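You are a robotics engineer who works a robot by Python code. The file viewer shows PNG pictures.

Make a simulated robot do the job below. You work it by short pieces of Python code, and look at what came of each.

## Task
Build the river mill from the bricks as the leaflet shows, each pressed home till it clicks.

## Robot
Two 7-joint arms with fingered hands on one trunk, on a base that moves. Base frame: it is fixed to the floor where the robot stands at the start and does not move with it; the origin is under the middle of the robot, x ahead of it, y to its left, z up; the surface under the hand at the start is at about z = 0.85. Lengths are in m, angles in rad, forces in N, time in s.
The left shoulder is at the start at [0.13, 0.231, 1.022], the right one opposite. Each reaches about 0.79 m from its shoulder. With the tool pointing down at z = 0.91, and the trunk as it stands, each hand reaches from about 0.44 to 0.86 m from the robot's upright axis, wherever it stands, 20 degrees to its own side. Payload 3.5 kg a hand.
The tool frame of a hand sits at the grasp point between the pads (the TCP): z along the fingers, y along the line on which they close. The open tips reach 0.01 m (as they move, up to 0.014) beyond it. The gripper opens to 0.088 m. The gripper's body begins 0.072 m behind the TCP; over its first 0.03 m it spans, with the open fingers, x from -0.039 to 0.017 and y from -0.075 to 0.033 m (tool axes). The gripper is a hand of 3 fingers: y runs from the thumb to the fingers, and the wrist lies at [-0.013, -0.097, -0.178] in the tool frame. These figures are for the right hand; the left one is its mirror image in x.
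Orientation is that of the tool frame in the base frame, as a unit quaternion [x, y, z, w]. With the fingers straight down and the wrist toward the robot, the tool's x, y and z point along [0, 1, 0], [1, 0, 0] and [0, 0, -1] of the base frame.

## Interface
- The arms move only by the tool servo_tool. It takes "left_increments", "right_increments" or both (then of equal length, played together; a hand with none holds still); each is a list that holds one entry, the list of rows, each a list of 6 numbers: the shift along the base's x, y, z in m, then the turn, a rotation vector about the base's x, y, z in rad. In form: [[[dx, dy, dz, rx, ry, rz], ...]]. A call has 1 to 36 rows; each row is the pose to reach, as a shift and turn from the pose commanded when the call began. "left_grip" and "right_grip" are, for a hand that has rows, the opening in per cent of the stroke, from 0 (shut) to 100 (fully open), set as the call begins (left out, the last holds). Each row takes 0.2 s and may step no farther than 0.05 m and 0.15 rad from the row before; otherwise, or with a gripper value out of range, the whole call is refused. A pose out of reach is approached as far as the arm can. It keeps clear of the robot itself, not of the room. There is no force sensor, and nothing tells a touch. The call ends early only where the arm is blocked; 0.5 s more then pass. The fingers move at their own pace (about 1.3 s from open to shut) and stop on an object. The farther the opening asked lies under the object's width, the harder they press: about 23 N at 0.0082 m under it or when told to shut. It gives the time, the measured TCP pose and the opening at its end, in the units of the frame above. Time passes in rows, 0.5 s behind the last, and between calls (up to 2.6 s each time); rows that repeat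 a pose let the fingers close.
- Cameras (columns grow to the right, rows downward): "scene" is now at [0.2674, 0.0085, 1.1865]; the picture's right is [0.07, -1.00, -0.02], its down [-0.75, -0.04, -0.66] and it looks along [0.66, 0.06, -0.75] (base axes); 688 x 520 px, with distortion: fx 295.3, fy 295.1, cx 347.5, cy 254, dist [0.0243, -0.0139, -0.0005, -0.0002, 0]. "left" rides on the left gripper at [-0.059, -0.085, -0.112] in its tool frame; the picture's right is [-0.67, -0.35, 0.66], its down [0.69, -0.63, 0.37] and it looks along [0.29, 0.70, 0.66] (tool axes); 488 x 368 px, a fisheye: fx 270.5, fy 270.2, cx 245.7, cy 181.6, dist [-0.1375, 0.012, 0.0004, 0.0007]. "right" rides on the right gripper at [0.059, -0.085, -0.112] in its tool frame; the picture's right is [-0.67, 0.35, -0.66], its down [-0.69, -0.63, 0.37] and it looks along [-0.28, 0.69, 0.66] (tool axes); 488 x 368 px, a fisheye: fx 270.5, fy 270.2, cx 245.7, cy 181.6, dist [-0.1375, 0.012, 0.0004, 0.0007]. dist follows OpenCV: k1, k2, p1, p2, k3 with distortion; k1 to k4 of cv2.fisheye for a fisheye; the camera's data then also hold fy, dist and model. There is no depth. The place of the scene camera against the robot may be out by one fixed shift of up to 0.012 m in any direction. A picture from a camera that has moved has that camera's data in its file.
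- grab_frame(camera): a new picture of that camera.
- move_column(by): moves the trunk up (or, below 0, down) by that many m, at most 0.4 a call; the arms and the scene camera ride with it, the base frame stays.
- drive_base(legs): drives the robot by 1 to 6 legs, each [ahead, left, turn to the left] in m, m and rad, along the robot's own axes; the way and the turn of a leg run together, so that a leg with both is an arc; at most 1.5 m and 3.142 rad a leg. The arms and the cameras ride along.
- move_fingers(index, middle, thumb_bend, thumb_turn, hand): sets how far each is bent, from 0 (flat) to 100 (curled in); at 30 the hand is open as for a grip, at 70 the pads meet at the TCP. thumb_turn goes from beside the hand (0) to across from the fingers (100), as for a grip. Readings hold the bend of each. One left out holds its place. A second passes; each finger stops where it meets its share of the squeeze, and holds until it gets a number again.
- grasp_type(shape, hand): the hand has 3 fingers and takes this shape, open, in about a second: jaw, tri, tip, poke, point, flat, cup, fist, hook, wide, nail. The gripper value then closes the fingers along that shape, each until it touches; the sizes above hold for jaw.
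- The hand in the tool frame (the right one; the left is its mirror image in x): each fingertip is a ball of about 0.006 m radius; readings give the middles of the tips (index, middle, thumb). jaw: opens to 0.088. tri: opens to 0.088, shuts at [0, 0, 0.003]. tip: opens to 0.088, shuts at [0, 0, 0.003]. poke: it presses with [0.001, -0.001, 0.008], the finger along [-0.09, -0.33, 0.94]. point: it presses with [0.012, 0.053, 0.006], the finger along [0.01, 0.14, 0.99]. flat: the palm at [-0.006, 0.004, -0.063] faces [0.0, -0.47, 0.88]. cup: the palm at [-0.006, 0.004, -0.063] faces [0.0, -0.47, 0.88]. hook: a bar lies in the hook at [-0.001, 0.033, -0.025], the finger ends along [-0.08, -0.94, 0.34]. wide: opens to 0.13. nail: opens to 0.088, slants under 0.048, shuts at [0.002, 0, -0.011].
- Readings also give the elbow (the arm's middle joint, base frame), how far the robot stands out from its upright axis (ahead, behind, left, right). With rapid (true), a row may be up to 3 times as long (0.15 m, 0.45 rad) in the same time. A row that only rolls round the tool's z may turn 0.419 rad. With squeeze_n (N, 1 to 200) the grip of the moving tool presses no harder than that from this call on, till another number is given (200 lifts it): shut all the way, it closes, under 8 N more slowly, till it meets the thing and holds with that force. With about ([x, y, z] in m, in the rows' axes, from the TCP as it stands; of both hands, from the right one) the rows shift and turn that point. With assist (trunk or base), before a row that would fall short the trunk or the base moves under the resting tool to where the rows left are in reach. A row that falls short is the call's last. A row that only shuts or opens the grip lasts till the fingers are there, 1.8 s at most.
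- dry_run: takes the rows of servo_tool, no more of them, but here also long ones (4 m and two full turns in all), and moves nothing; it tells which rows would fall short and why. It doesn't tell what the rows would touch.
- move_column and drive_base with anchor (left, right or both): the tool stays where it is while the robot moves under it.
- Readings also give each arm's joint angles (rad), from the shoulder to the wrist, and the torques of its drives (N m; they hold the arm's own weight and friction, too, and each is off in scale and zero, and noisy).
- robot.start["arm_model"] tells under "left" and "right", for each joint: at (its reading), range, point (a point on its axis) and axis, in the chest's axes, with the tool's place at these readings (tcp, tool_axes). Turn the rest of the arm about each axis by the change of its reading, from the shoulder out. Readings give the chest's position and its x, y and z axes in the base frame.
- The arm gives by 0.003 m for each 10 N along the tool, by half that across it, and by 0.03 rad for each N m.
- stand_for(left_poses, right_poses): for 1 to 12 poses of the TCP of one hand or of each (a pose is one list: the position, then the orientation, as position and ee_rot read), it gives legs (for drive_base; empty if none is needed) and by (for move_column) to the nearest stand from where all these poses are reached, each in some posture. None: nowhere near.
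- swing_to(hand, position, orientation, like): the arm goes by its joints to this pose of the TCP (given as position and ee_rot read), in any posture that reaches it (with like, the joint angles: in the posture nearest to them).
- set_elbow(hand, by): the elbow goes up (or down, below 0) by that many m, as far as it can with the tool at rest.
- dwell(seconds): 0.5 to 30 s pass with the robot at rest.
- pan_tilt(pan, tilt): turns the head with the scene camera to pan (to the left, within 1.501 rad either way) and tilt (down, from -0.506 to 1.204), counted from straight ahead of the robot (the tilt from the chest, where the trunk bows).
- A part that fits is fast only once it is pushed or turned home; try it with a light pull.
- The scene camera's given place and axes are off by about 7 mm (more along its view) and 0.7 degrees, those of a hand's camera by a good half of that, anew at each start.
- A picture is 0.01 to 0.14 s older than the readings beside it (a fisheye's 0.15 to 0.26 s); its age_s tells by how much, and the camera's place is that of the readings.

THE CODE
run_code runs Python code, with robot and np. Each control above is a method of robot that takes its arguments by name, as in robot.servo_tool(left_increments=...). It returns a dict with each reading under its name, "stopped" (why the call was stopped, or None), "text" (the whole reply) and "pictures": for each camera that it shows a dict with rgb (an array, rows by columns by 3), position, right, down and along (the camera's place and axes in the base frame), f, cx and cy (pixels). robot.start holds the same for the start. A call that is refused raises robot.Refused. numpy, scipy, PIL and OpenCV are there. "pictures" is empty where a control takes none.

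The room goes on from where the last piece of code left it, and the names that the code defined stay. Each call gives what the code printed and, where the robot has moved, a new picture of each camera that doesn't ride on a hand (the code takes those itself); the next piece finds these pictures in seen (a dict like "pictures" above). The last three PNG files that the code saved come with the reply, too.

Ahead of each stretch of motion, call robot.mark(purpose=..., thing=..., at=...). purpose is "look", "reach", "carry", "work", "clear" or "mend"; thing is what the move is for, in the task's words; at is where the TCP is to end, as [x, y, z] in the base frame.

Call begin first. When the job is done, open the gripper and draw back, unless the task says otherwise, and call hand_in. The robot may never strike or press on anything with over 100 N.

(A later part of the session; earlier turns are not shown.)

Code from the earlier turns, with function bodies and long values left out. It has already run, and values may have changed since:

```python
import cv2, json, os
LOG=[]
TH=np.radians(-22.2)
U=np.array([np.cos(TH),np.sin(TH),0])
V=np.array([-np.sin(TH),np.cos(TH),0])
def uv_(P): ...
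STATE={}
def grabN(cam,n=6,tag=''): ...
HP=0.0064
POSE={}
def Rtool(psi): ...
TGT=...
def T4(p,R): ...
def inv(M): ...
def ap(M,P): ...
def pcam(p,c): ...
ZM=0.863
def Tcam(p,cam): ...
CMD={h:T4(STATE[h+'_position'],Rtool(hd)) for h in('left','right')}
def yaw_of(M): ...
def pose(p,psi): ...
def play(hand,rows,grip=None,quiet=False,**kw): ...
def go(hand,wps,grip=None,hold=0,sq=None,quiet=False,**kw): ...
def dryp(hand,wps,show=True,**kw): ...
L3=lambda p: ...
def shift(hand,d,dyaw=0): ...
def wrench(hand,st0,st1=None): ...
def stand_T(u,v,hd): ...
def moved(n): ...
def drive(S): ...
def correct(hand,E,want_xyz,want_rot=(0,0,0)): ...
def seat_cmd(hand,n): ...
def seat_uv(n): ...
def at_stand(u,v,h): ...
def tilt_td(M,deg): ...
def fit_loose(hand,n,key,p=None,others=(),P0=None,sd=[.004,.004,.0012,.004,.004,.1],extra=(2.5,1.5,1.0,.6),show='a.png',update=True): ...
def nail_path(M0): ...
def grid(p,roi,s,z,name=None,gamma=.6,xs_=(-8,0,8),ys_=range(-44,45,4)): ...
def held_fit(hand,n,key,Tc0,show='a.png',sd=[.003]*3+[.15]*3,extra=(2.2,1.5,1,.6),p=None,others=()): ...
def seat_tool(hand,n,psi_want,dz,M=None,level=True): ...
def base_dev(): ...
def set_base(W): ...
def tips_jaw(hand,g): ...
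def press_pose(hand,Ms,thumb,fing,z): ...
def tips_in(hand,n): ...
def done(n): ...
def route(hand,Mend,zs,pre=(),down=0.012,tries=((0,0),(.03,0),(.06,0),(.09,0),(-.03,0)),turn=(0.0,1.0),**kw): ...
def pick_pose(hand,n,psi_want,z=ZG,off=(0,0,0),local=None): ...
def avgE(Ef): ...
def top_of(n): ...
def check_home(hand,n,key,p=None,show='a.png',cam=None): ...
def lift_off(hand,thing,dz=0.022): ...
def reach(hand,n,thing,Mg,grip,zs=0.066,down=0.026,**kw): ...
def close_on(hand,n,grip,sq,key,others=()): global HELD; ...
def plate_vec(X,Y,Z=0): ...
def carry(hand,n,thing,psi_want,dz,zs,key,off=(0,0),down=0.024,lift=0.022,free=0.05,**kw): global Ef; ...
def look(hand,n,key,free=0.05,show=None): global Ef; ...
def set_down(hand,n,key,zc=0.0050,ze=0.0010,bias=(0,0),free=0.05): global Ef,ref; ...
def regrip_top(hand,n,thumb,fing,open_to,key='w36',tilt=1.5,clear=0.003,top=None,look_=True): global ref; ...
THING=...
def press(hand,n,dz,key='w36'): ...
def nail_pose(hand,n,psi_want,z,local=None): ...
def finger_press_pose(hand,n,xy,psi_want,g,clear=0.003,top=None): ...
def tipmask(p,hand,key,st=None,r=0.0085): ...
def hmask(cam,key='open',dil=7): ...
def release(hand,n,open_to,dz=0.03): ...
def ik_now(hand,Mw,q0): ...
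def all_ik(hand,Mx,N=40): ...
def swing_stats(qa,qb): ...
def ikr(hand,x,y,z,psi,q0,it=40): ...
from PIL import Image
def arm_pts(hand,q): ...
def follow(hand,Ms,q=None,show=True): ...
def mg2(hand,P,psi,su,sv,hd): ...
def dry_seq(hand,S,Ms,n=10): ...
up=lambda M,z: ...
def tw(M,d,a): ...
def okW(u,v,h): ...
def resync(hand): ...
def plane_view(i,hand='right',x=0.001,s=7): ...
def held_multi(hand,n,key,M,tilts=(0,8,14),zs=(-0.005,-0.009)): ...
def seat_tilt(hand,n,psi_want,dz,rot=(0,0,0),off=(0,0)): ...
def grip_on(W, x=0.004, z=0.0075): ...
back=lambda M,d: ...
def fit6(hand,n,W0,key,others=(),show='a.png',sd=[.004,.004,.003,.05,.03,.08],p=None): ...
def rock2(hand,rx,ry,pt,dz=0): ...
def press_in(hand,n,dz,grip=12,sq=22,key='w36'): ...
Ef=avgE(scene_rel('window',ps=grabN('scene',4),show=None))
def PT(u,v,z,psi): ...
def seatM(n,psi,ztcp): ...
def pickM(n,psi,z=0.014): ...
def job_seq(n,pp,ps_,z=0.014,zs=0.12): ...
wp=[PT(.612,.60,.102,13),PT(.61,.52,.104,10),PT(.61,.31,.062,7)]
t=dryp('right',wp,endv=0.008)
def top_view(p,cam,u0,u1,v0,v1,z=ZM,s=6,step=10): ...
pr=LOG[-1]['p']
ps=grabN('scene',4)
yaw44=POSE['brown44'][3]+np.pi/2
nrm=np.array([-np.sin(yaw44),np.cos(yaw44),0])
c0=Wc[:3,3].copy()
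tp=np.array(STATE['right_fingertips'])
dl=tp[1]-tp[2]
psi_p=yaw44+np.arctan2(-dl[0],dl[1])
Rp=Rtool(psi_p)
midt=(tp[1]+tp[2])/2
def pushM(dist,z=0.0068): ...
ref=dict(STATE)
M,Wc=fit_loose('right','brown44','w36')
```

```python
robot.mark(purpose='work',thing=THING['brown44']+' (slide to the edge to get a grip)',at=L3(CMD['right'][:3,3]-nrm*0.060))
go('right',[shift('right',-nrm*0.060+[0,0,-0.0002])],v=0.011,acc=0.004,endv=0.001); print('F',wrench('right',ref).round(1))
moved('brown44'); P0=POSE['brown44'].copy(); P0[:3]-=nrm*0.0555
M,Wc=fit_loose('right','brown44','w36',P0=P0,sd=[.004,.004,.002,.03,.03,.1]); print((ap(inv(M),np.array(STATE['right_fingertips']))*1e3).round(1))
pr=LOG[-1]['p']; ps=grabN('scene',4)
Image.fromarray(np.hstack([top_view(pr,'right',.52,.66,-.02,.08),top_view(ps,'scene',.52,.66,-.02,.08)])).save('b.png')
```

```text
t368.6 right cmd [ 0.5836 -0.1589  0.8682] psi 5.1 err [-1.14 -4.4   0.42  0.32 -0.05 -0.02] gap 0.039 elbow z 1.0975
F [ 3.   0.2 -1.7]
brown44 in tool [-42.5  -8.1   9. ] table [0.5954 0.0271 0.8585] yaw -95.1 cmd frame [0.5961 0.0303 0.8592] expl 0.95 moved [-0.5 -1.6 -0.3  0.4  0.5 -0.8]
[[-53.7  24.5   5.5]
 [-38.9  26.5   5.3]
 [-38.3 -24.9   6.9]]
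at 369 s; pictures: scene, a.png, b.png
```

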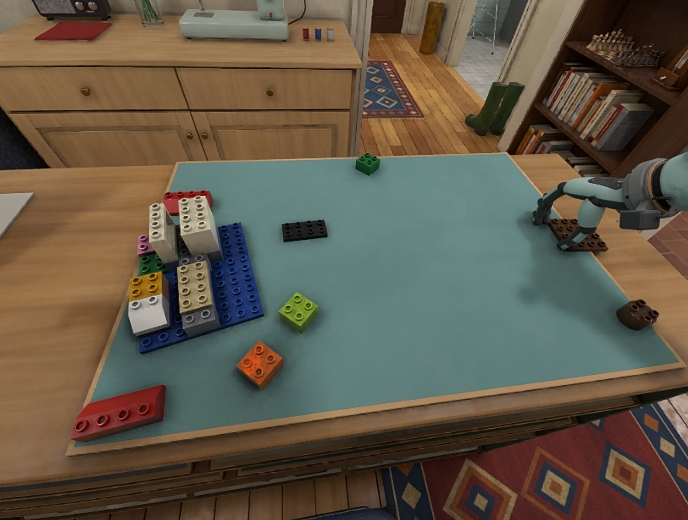

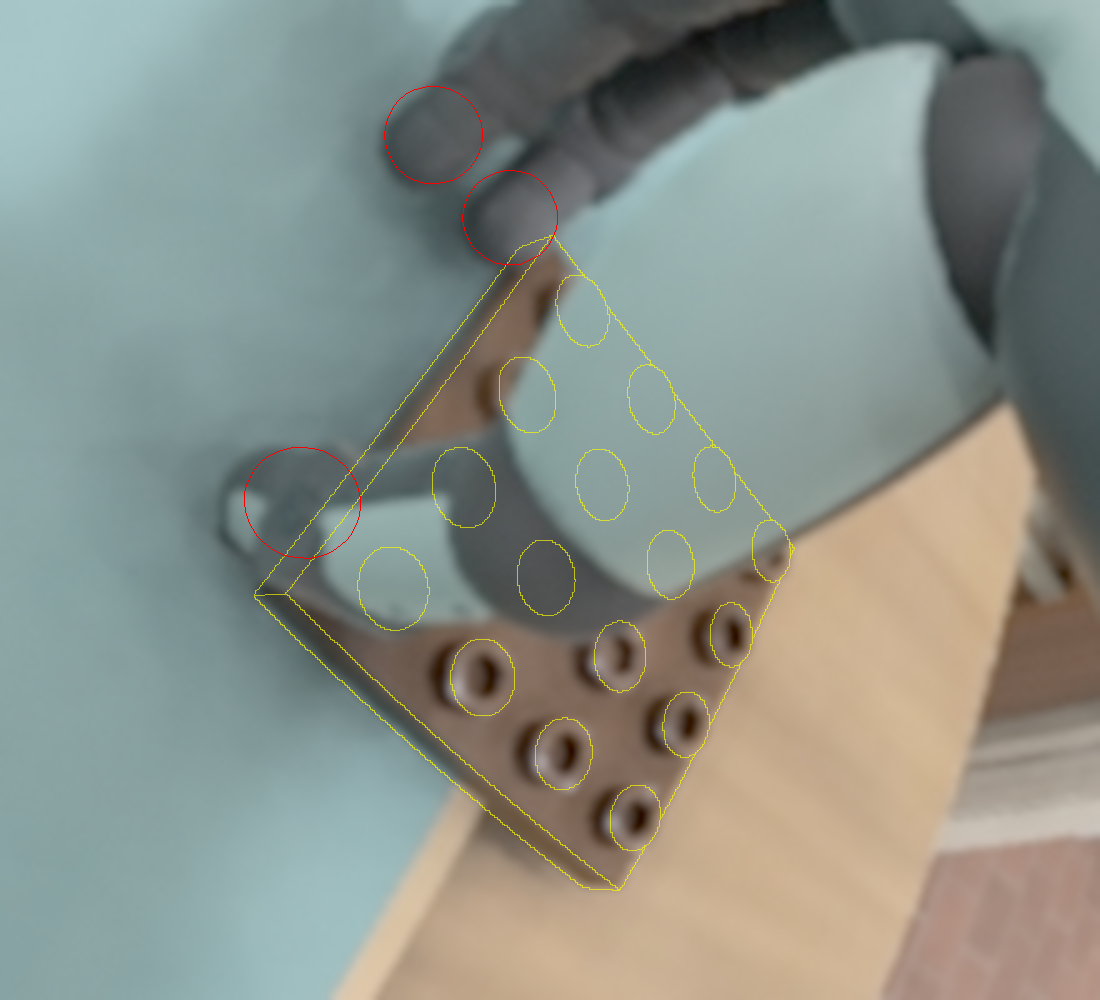

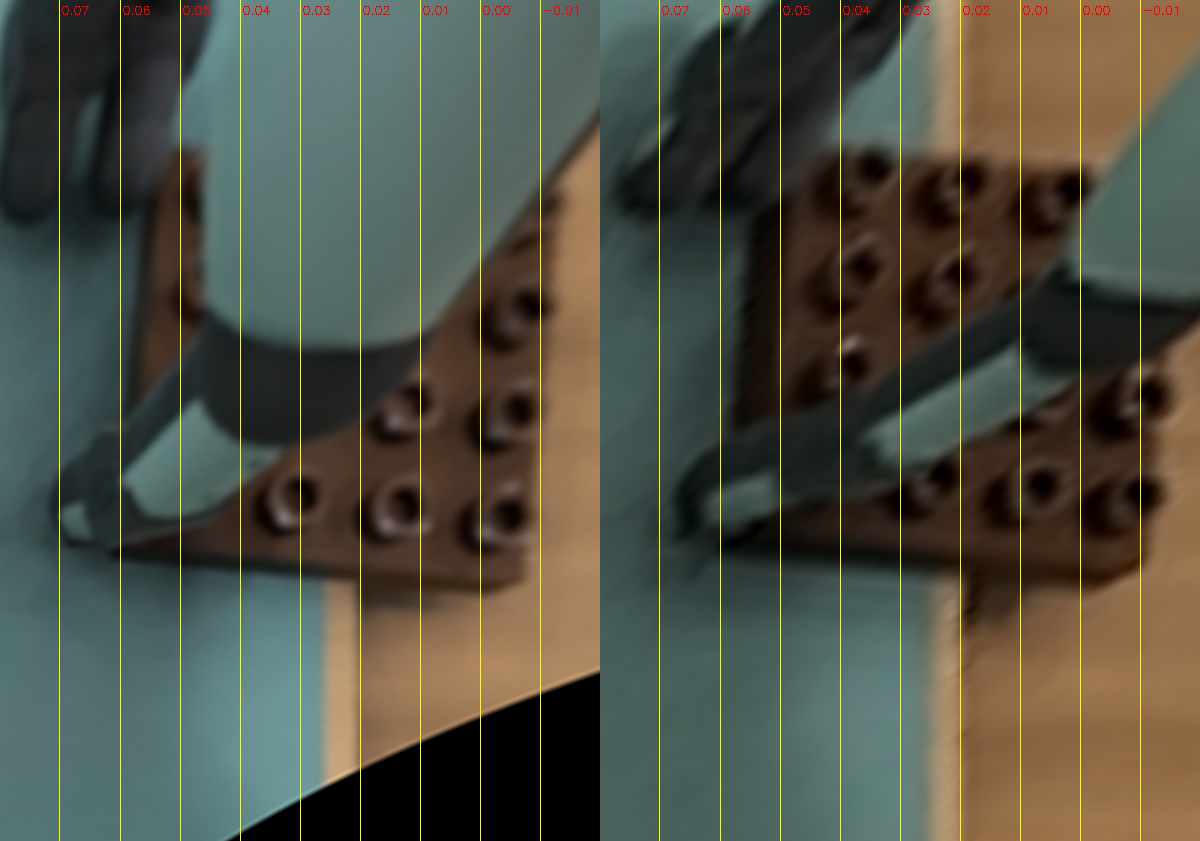

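```python
yaw44=POSE['brown44'][3]+np.pi/2; nrm=np.array([-np.sin(yaw44),np.cos(yaw44),0]); c0=Wc[:3,3].copy(); c0[2]=ZM
Mg=pose(c0-nrm*0.0180+[0,0,0.0075]+Rtool(yaw44)@[0,0.0005,0],yaw44)
robot.mark(purpose='reach',thing=THING['brown44'],at=L3(Mg[:3,3]))
wp=[shift('right',nrm*0.004+[0,0,0.008]),shift('right',nrm*0.002+[0,0,0.021],np.radians(-2)),up(Mg,0.023),up(Mg,0.012),Mg]
pk=dict(v=0.02,acc=0.008,endv=0.001,blend=0.004); assert 'every' in dryp('right',wp,**pk)
go('right',wp,grip=90,**pk); print('F',wrench('right',ref).round(1))
M,Wc=fit_loose('right','brown44','w72',sd=[.004,.004,.002,.03,.03,.1]); print((ap(inv(M),np.array(STATE['right_fingertips']))*1e3).round(1))
```

```text
9 rows: every row is in reach
t370.7 right cmd [ 0.5556 -0.2134  0.8663] psi -5.1 err [-2.99 -3.02 -0.43  0.43  0.4   0.1 ] gap 0.0791 elbow z 1.0975
F [ 2.2 -0.6 -1.6]
brown44 in tool [18.1  1.   9.1] table [0.5972 0.027  0.8574] yaw -95.1 cmd frame [0.5976 0.0303 0.8572] expl 0.93 moved [-0.1  1.7 -1.4  0.2  0.1  0.1]
[[ 14.   45.    5.8]
 [ 27.3  44.    6.3]
 [ 18.1 -47.    7.9]]
at 371 s; pictures: scene, a.png
```

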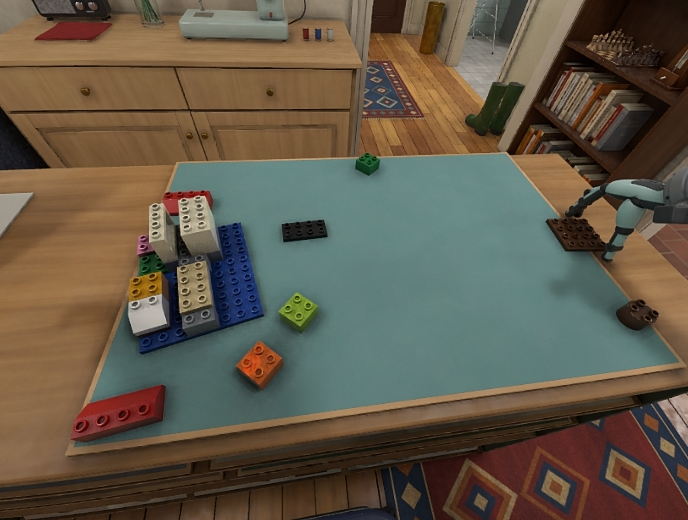

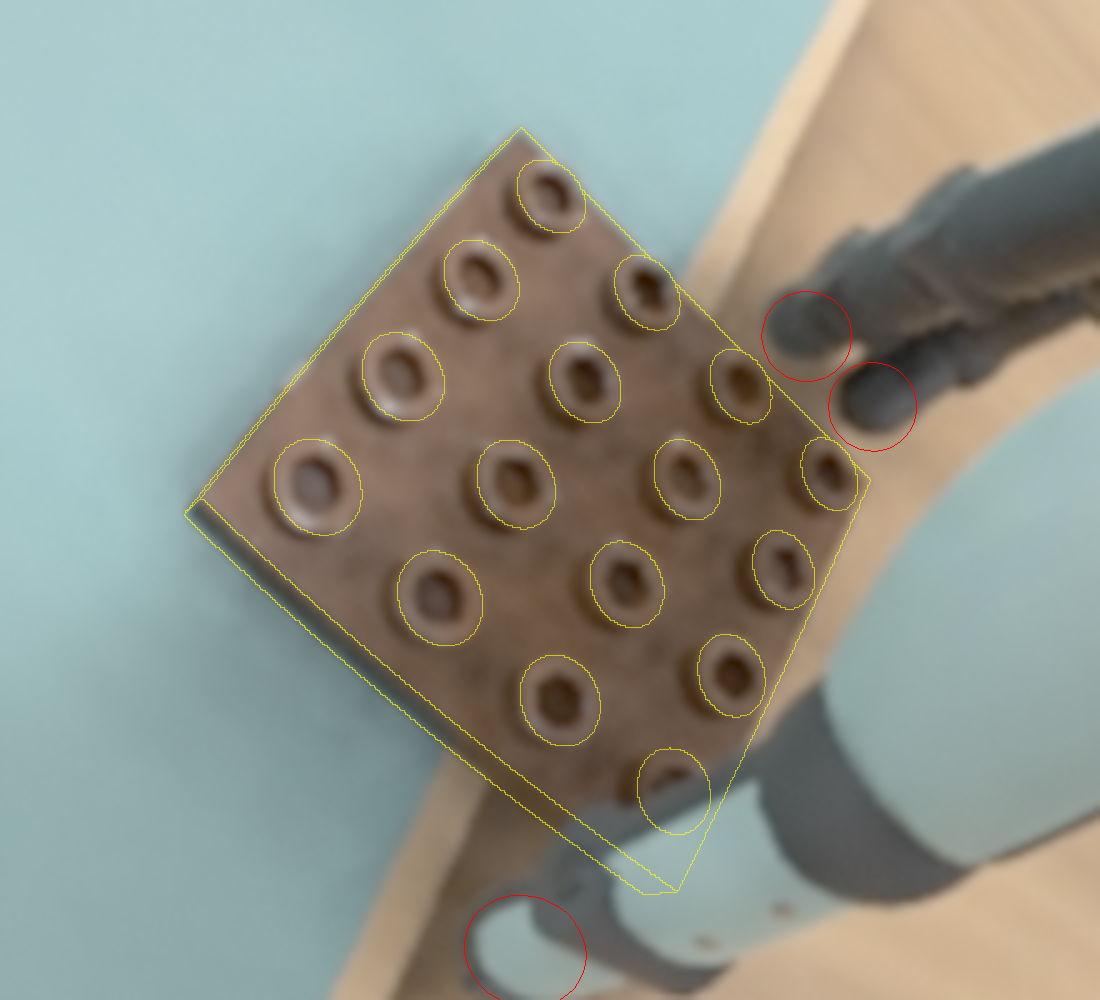

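```python
ref=dict(STATE)
go('right',[tilt_td(CMD['right']@T4([0.0008,0.001,0.0037],np.eye(3)),0.6)],v=0.003,endv=0.001,acc=0.003,quiet=True); print('F',wrench('right',ref).round(1))
M,Wc=fit_loose('right','brown44','w72',sd=[.004,.004,.002,.03,.03,.1],show=None); tz=(ap(inv(M),np.array(STATE['right_fingertips']))*1e3).round(1); print(tz)
if tz[:,2].max()<4.8 and tz[:,2].min()>0.5:
    play('right',[[0]*6],grip=58,squeeze_n=6); print('F',wrench('right',ref).round(1))
    HELD=held_fit('right','brown44','w72',M,sd=[.003]*3+[.05]*3,extra=(1.8,1,.6))
```

```text
F [ 0.4 -0.  -0.6]
brown44 in tool [17.  -0.2  4.4] table [0.5959 0.0266 0.8592] yaw -95.2 cmd frame [0.5975 0.03   0.8582] expl 0.93 moved [ 0.5 -1.2  0.4  0.8 -0.2 -0.1]
[[ 12.8  46.1   1.2]
 [ 26.1  45.2   1.8]
 [ 17.1 -45.8   2.9]]
t372.9 right cmd [ 0.5568 -0.2131  0.8626] psi -5.1 err [-2.34 -2.47  1.27  0.16  0.06  0.26] gap 0.0645 elbow z 1.0975
F [ 0.1  0.2 -0.2]
brown44 in tool mm [17.15  0.82  5.46] up axis deg [0.1 0.3] x axis -179.9 expl 0.93 tips in part [[12.4, 35.6, 2.0], [26.0, 36.3, 2.7], [17.6, -36.4, 2.1]]
at 373 s; pictures: scene, a.png
```

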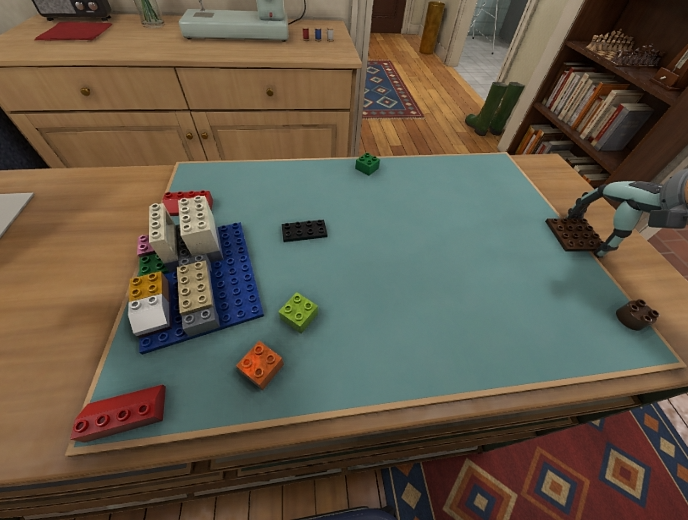

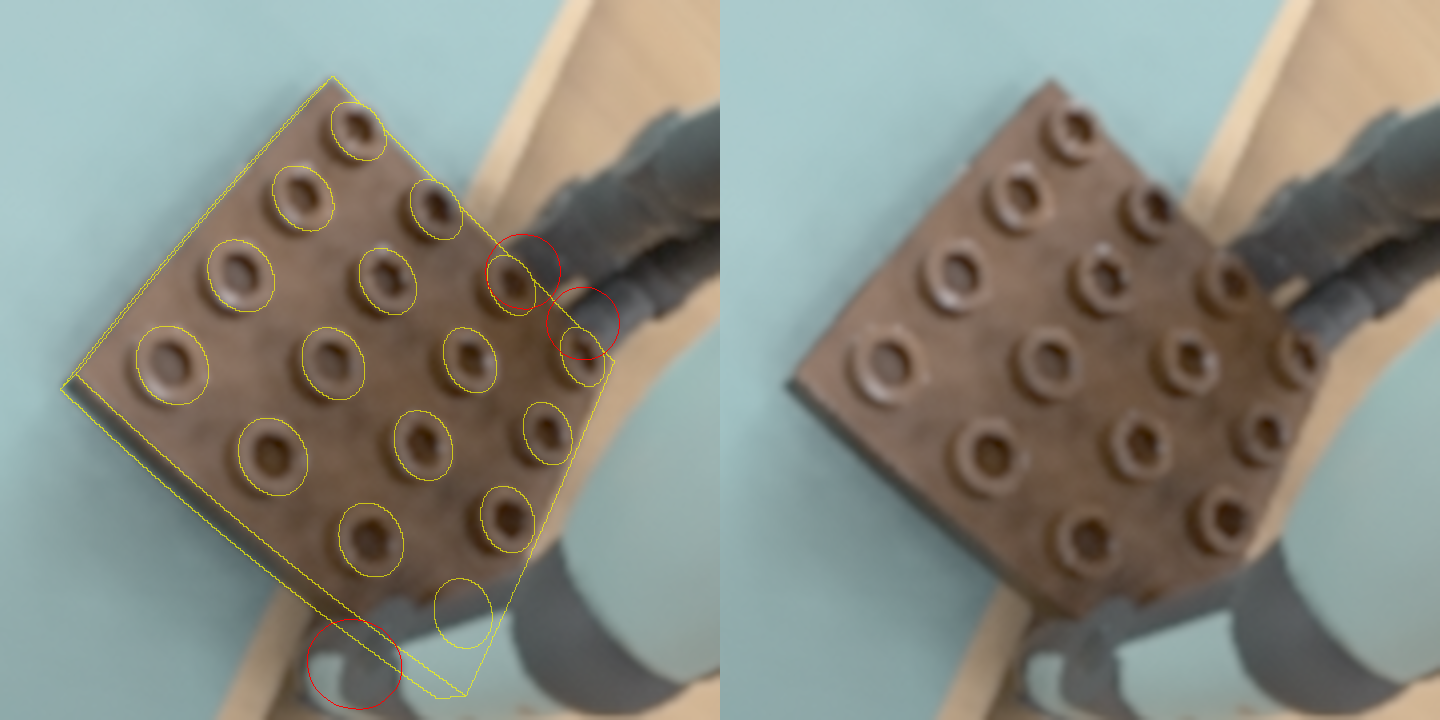

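```python
robot.mark(purpose='carry',thing=THING['brown44'],at=L3(seat_tool('right','brown44',14,0.003)[:3,3]))
go('right',[shift('right',[0,0,0.016])],v=0.008,acc=0.004,endv=0.006)
H0=HELD.copy(); HELD=held_fit('right','brown44','w72',HELD,sd=[.003]*3+[.1]*3,extra=(2.2,1.5,1,.6),show='b.png')
if np.linalg.norm(HELD[:3,3]-H0[:3,3])<0.003 and np.abs(HELD[:2,2]).max()<0.08:
    Mh=seat_tilt('right','brown44',14,0.012); print(uv_(Mh[:3,3]),Mh[:3,2],np.degrees(yaw_of(Mh)-TH))
    pk=dict(endv=0.0006,blend=0.006,v=0.036,acc=0.009)
    wp=route('right',Mh,ZM+0.098,down=0.010,**pk); go('right',wp,**pk)
    look('right','brown44','w72',free=0.1,show='b.png'); base_dev(); print(tips_in('right','brown44'),STATE['right_joint angles'])
```

```text
t373.9 right cmd [ 0.5568 -0.2131  0.8786] psi -5.1 err [-3.04 -2.87  0.27  0.16  0.06  0.26] gap 0.063 elbow z 1.0994
brown44 in tool mm [17.32  0.23  4.9 ] up axis deg [-0.1  0.7] x axis 180.0 expl 0.93 tips in part [[12.6, 36.1, 1.8], [26.2, 36.8, 2.5], [17.7, -35.9, 1.3]]
[[0.6214 0.5724 0.9398]] [ 0.0118 -0.0033 -0.9999] 13.904532831553118
t378.7 right cmd [0.7916 0.2952 0.9398] psi 13.9 err [-1.19 -2.52 -2.25  0.22 -0.06 -0.21] gap 0.0634 elbow z 1.1386
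brown44 vs seat dXYZ [ 1.94  1.52 11.36] rot [ 0.69  0.25 -0.26] expl 0.94 sd mm [[0.02, 0.03, 0.04], [0.03, 0.08, 0.09]] | base shift [-0.7  1.3 -0.  -0.2 -0.2  0.2]
   in tool [17.42  0.21  4.77] tilt [0.6 0.7]
   scene dXYZ [ 0.14  1.16 10.34] rot [ 1.08  0.23 -0.56] expl 0.93 chi 1.3 => fused [ 1.98  1.51 11.54] +- [0.33 0.15 0.39]
base off: mm [-0.4  1.2  0.1] deg [-0.19 -0.2   0.15]
[[-34.2, 14.4, 13.1], [-34.4, 27.8, 13.5], [37.8, 19.2, 12.4]] [2.299, 0.499, -1.475, 1.562, -2.26, 1.543, -2.18]
at 379 s; pictures: scene, a.png, b.png
```

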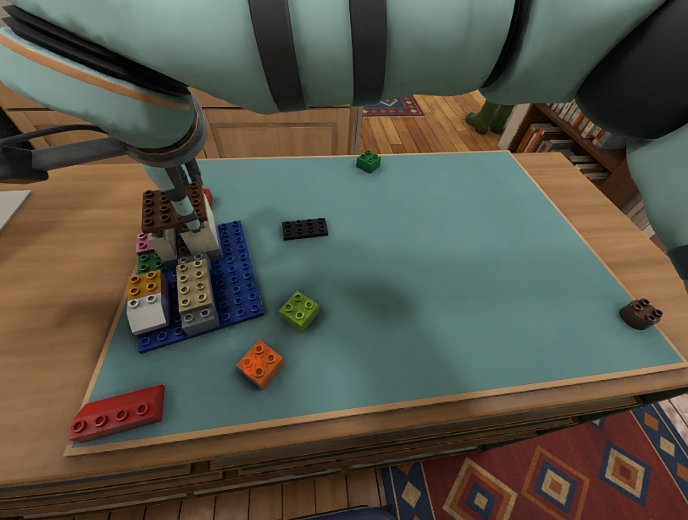

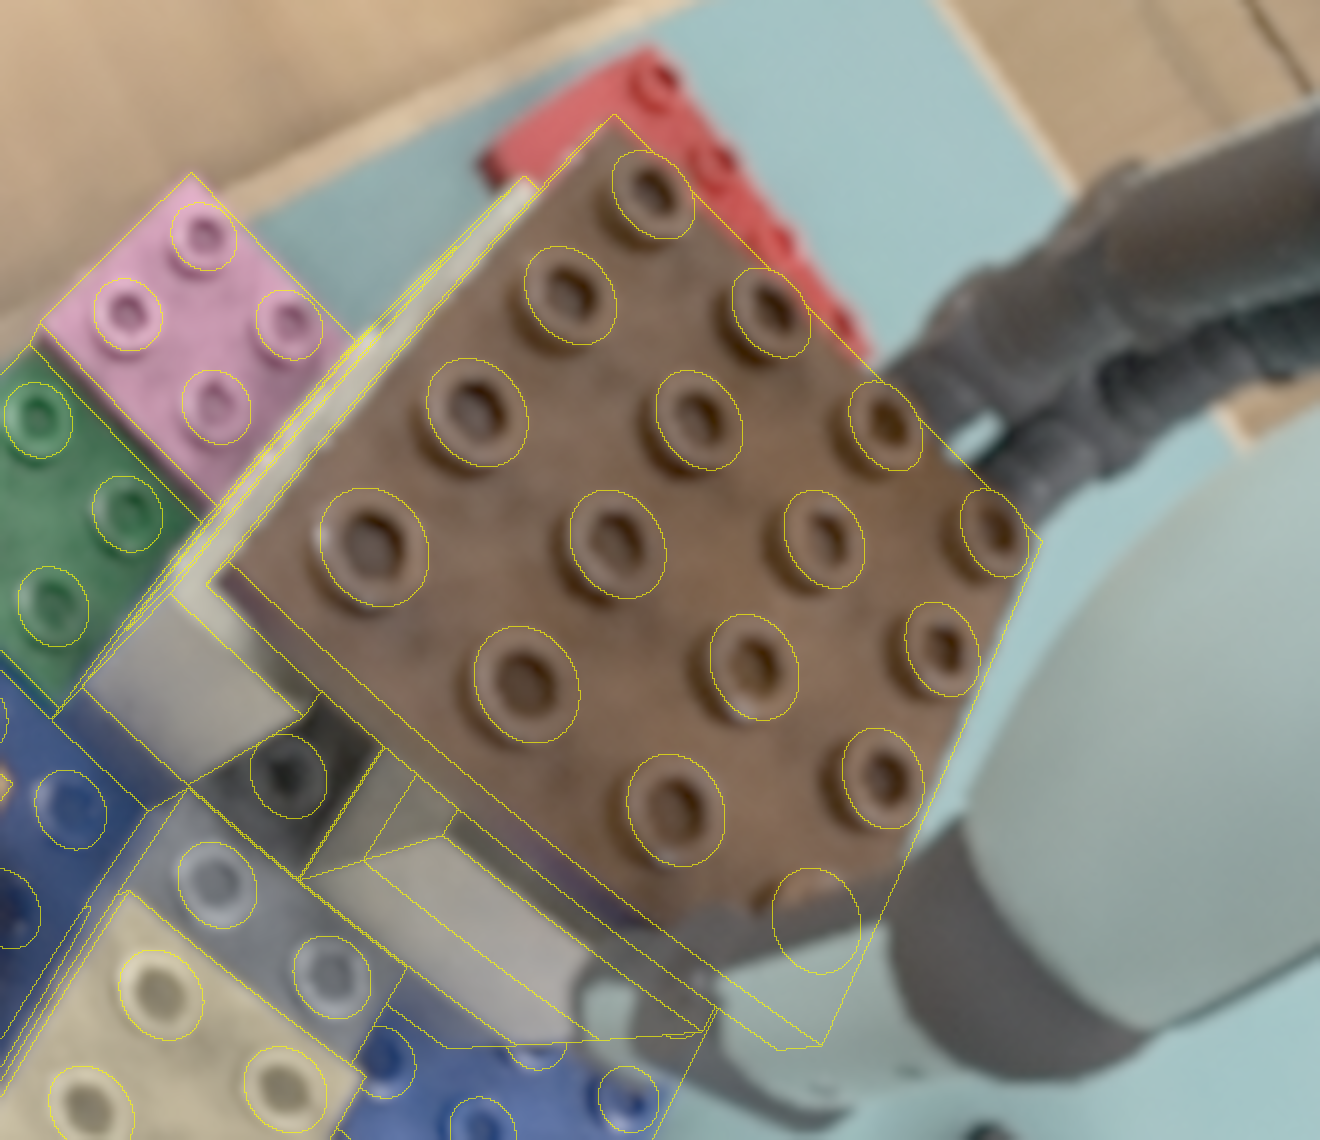

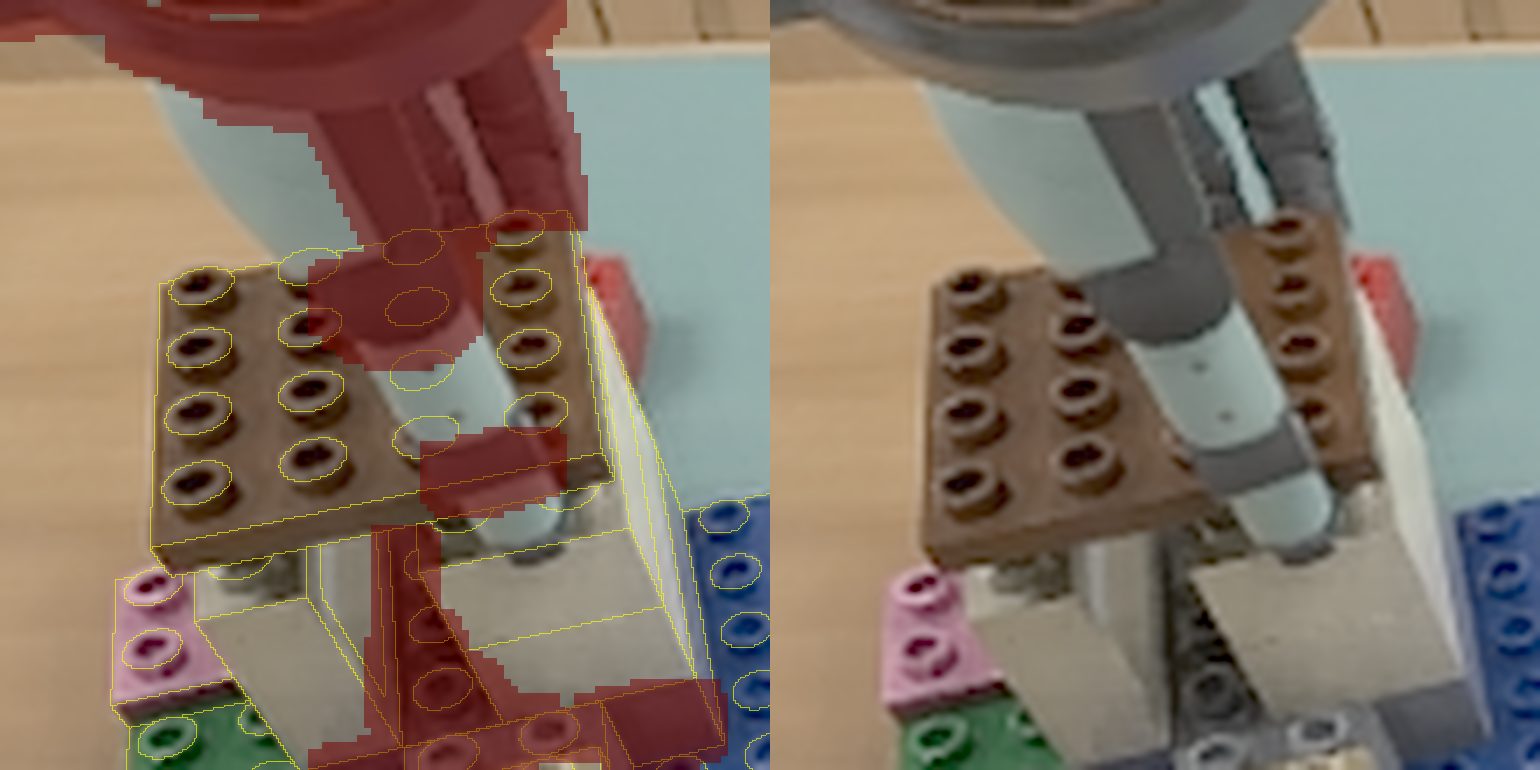

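```python
Ef[:3,3]=[0.0017,0.0015,0.0113]; ref=dict(STATE)
go('right',[correct('right',Ef,[0,0,0.008]),correct('right',Ef,[0,0,0.0056])],v=0.004,acc=0.004,endv=0.001,blend=0.0005); print('F',wrench('right',ref).round(1))
look('right','brown44','w72',free=0.08,show='b.png'); base_dev(); print(tips_in('right','brown44'))
```

```text
t379.6 right cmd [0.7936 0.2964 0.9338] psi 14.3 err [-1.6  -2.38 -1.51  0.36 -0.09 -0.08] gap 0.0634 elbow z 1.1332
F [ 0.3 -0.2 -0.6]
brown44 vs seat dXYZ [0.29 0.39 5.84] rot [-0.25 -0.21  0.18] expl 0.95 sd mm [[0.02, 0.03, 0.04], [0.03, 0.07, 0.08]] | base shift [-1.3  1.1 -0.7 -0.2 -0.2  0. ]
   in tool [17.48  0.04  4.59] tilt [0.6 0.8]
   scene dXYZ [-1.99  0.02  3.96] rot [-0.05  0.11 -0.02] expl 0.93 chi 0.6 => fused [0.1  0.48 5.6 ] +- [0.34 0.15 0.4 ]
base off: mm [-1.1  0.9 -0.6] deg [-0.18 -0.19  0.02]
[[-36.1, 13.0, 7.0], [-36.5, 26.4, 7.2], [35.9, 18.4, 6.6]]
at 380 s; pictures: scene, a.png, b.png
```

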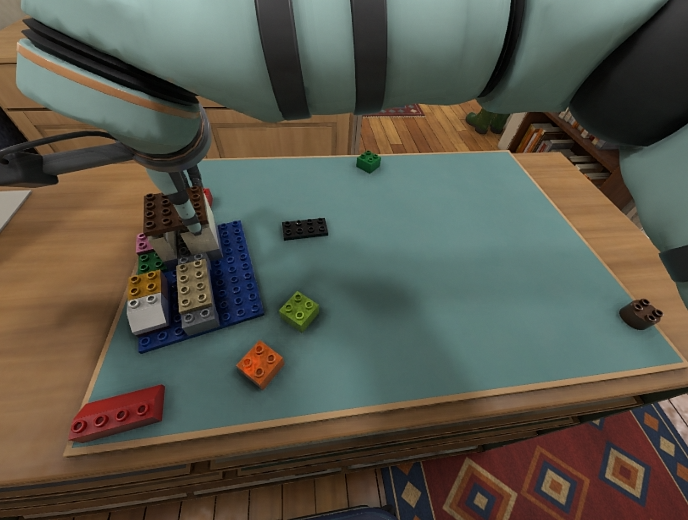

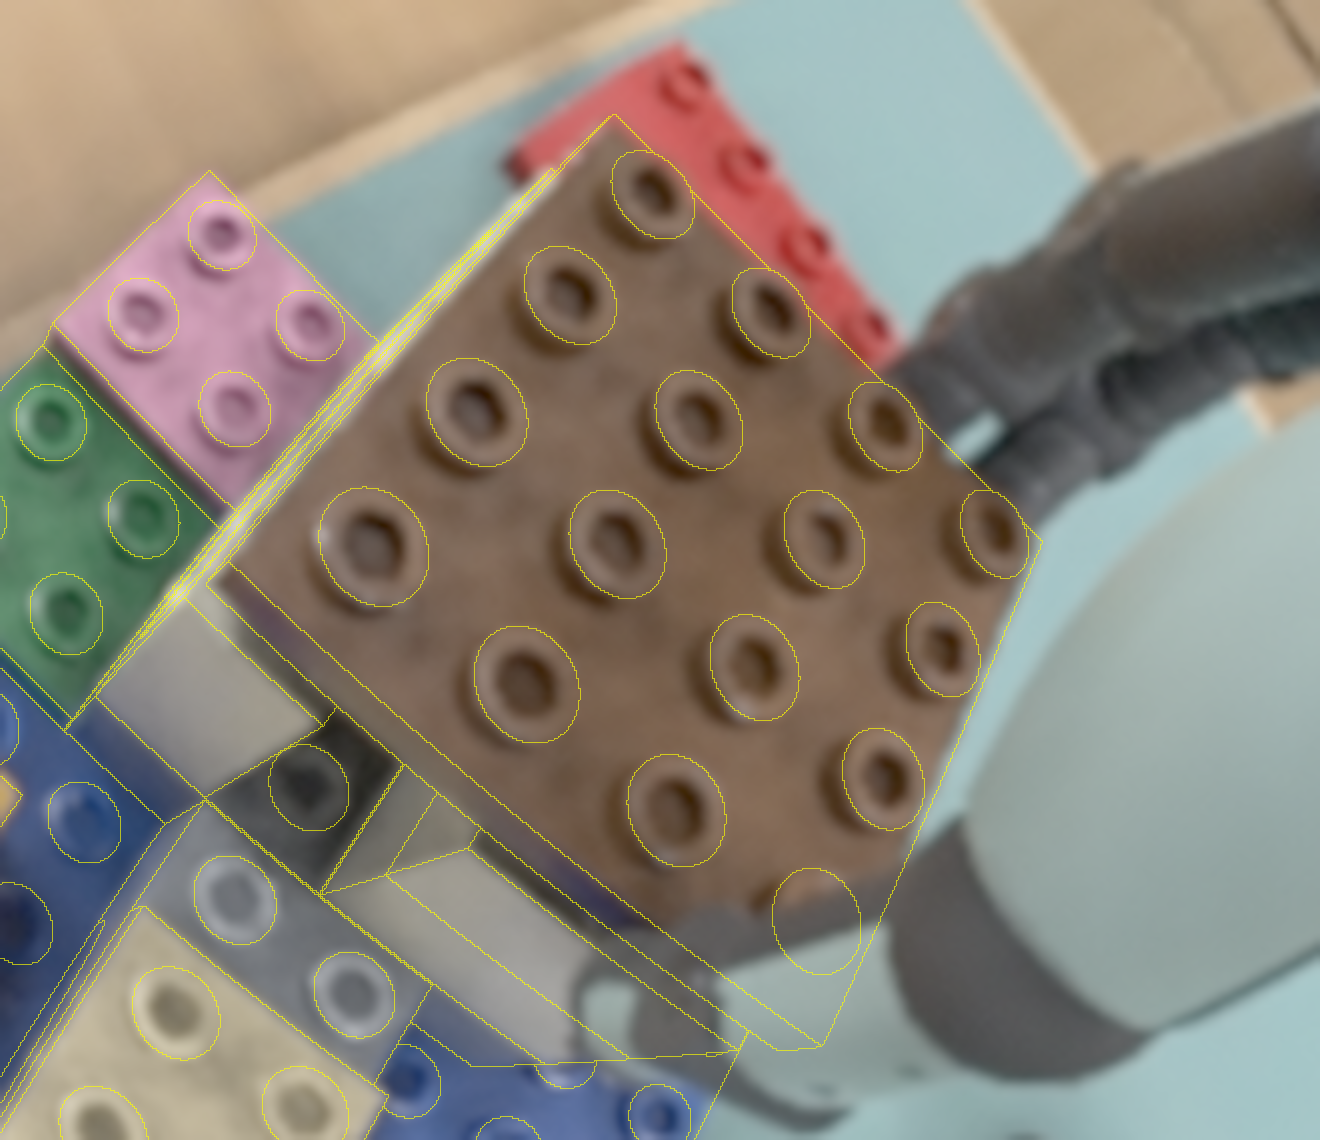

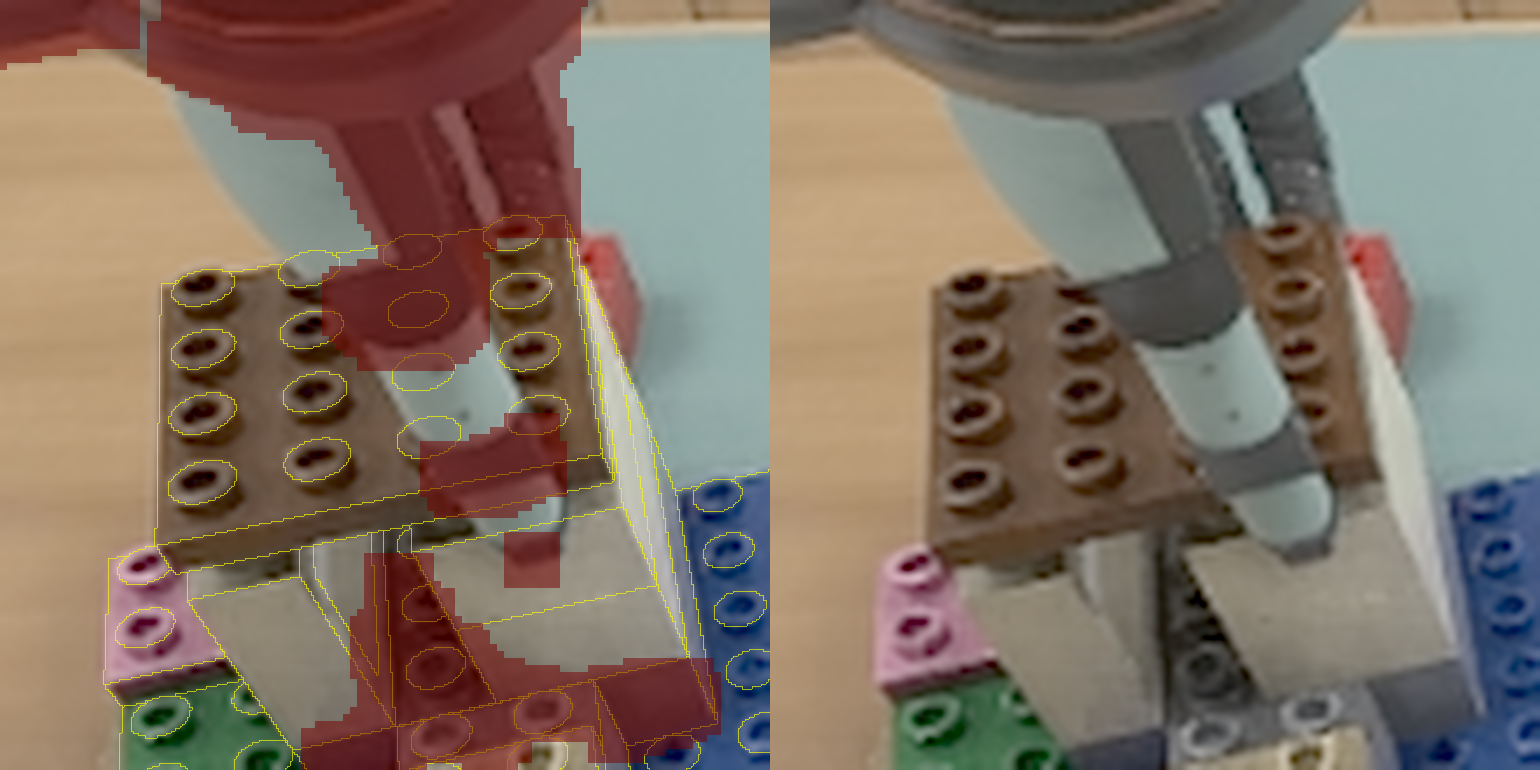

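```python
Ef[:3,3]=[0.0001,0.0004,0.0057]
set_down('right','brown44','w72',zc=0.0048,ze=0.0020); base_dev()
```

```text
t380.4 right cmd [0.7937 0.2968 0.9302] psi 14.1 err [-3.12 -1.98 -0.26  0.56 -0.16  0.04] gap 0.0628 elbow z 1.1296
F [-0.7 -0.9  2.3]
brown44 vs seat dXYZ [-0.05  0.02  3.32] rot [-0.15  0.01 -0.05] expl 0.95 sd mm [[0.02, 0.03, 0.04], [0.07, 0.03, 0.08]] | base shift [-0.   0.  -0.4 -0.  -0.   0. ]
   scene dXYZ [-1.52 -0.19  2.68] rot [ 0.24  0.01 -0.27] expl 0.93 chi 2.1 => fused [-0.01  0.01  3.55] +- [0.34 0.15 0.4 ]
tips [[-36.3, 12.5, 4.4], [-36.6, 25.9, 4.5], [35.7, 17.8, 3.8]]
base off: mm [-0.7  0.2  1.5] deg [-0.18 -0.22 -0.02]
at 380 s; pictures: scene, a.png
```

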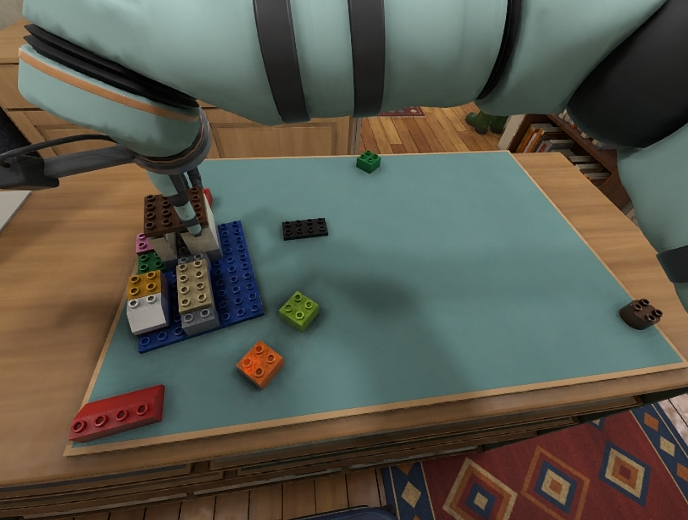

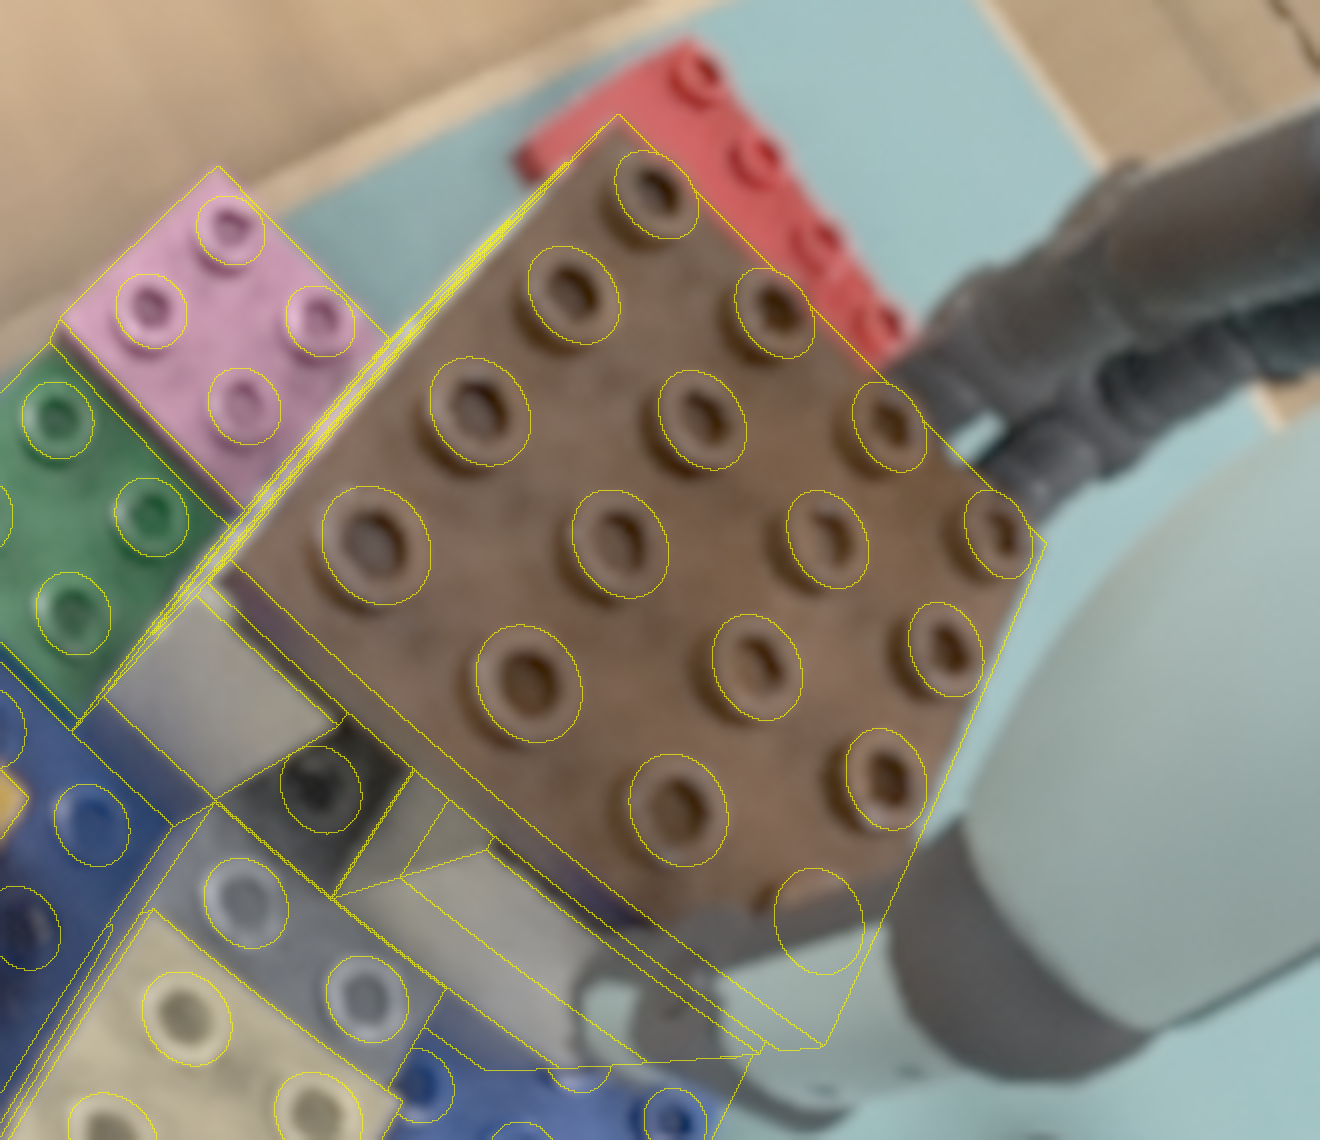

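```python
Sc=seat_cmd('right','brown44'); Sc[2,3]=ZM+HP+TGT['brown44'][2]
Mp,g=press_pose('right',Sc,[.024,.008],[-.024,0],0.022); print(np.degrees(yaw_of(Mp)-TH),g,dryp('right',[up(CMD['right'],.02),Mp,up(Mp,-.02),rock2('right',0,0,[0,0,0])@np.eye(4)],show=False))
play('right',[[0,0,0.0008,0,0,0]],grip=82,squeeze_n=200,quiet=True)
regrip_top('right','brown44',[.024,.008],[-.024,0],82,key='w36',tilt=0.5,clear=0.004)
```

```text
25.305267188939062 41.17513486620271 every row is in reach
t384.4 right cmd [0.7957 0.311  0.9487] psi 25.3 err [-1.19 -2.15 -1.03  0.14  0.34 -0.03] gap 0.0357 elbow z 1.1306
brown44 vs seat dXYZ [-0.52  0.15  2.76] rot [ 0.11  0.5  -0.09] expl 0.95 sd mm [[0.02, 0.03, 0.05], [0.11, 0.05, 0.14]] | base shift [-0.   0.  -0.3 -0.  -0.1  0. ]
[[-21.6, -5.8, 22.3], [-24.3, 7.8, 22.2], [23.0, 7.8, 22.2]]
base off: mm [0.2 0.2 0.9] deg [-0.35 -0.29  0.07]
at 384 s; pictures: scene, a.png
```

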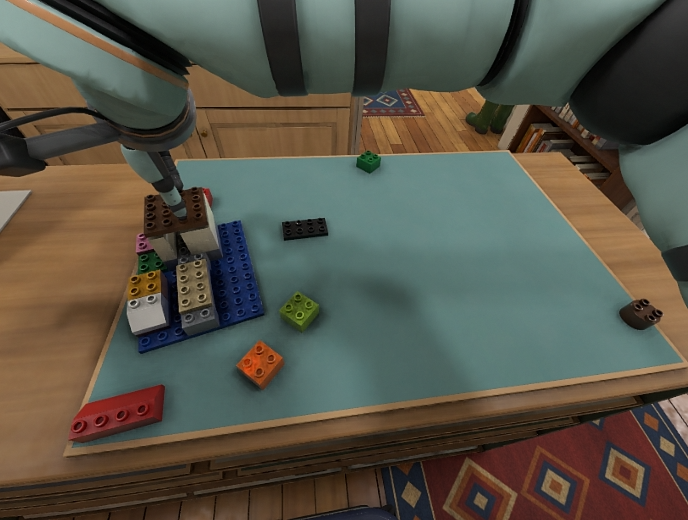

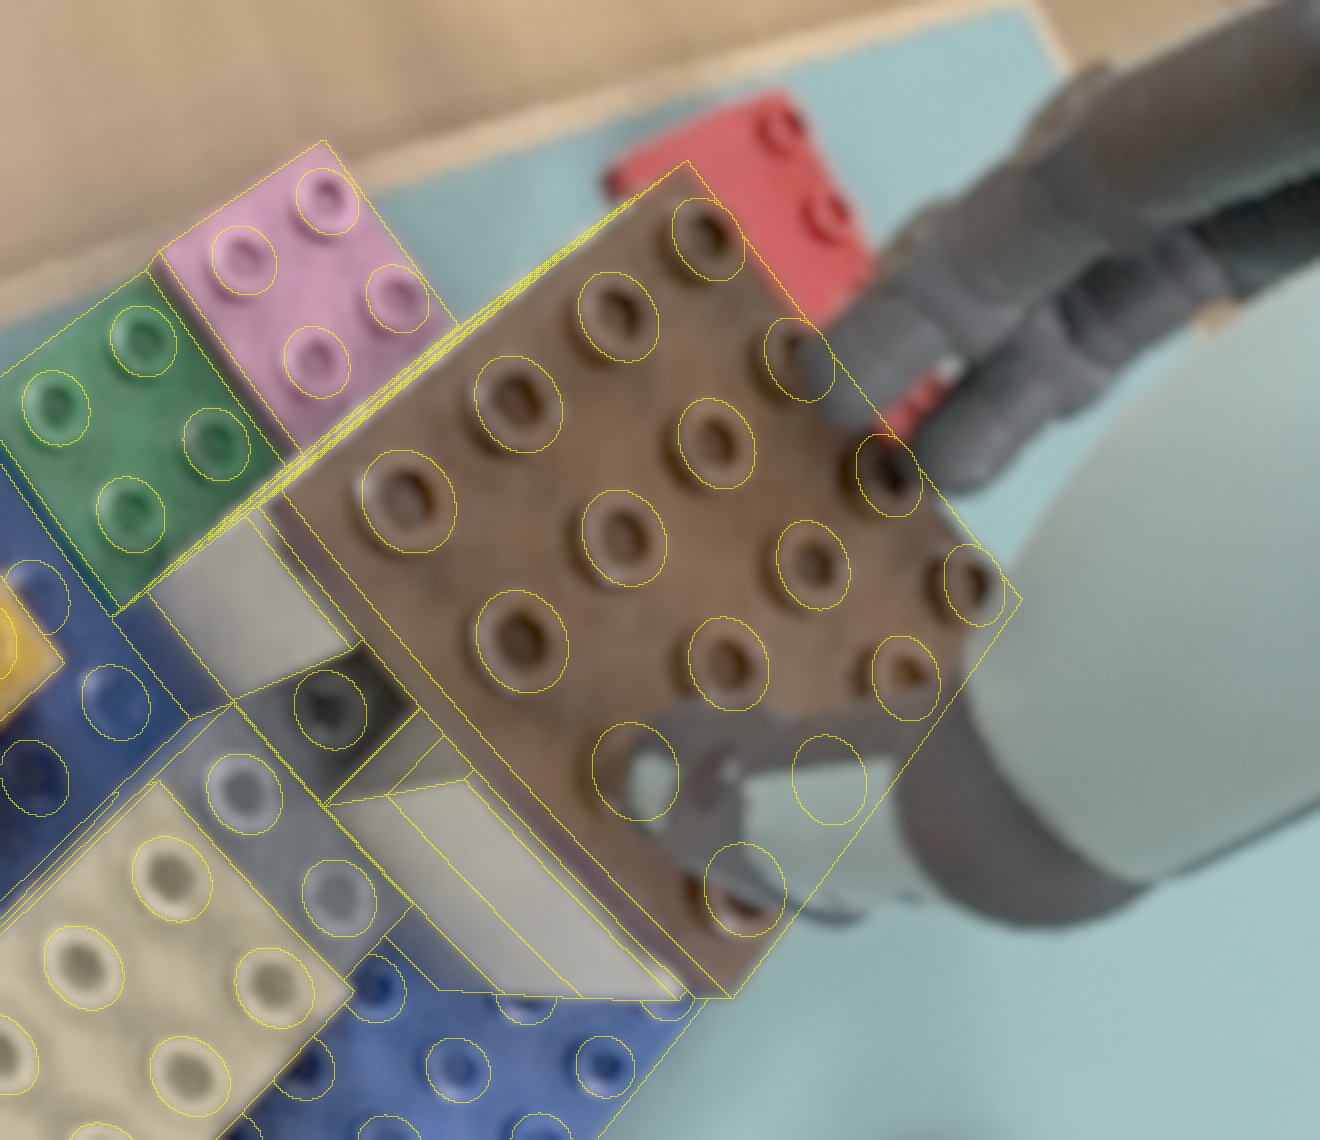

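```python
go('right',[shift('right',plate_vec(-0.0004,-0.0006)+[0,0,-0.002]),shift('right',plate_vec(-0.0004,-0.0006)+[0,0,-0.0165])],v=0.0035,endv=0.0006,acc=0.003,blend=0.0005); print('F',wrench('right',ref).round(1))
z=check_home('right','brown44','w36'); print(tips_in('right','brown44')); base_dev()
```

```text
t385.9 right cmd [0.7962 0.3115 0.9322] psi 25.3 err [-2.38 -2.89 10.77  0.16 -0.31 -0.19] gap 0.0369 elbow z 1.1256
F [-1.7 -2.6 32. ]
brown44 [right] corner gaps mm [ 0.88 -0.36  1.23  2.46] mean 1.05 expl 0.95 (other start: 1.11, 0.95)
[[-22.7, -7.6, 18.4], [-24.8, 6.7, 18.6], [24.7, 7.3, 18.1]]
base off: mm [-1.7  0.4  0.1] deg [-0.27 -0.24  0.06]
at 386 s; pictures: scene, a.png
```

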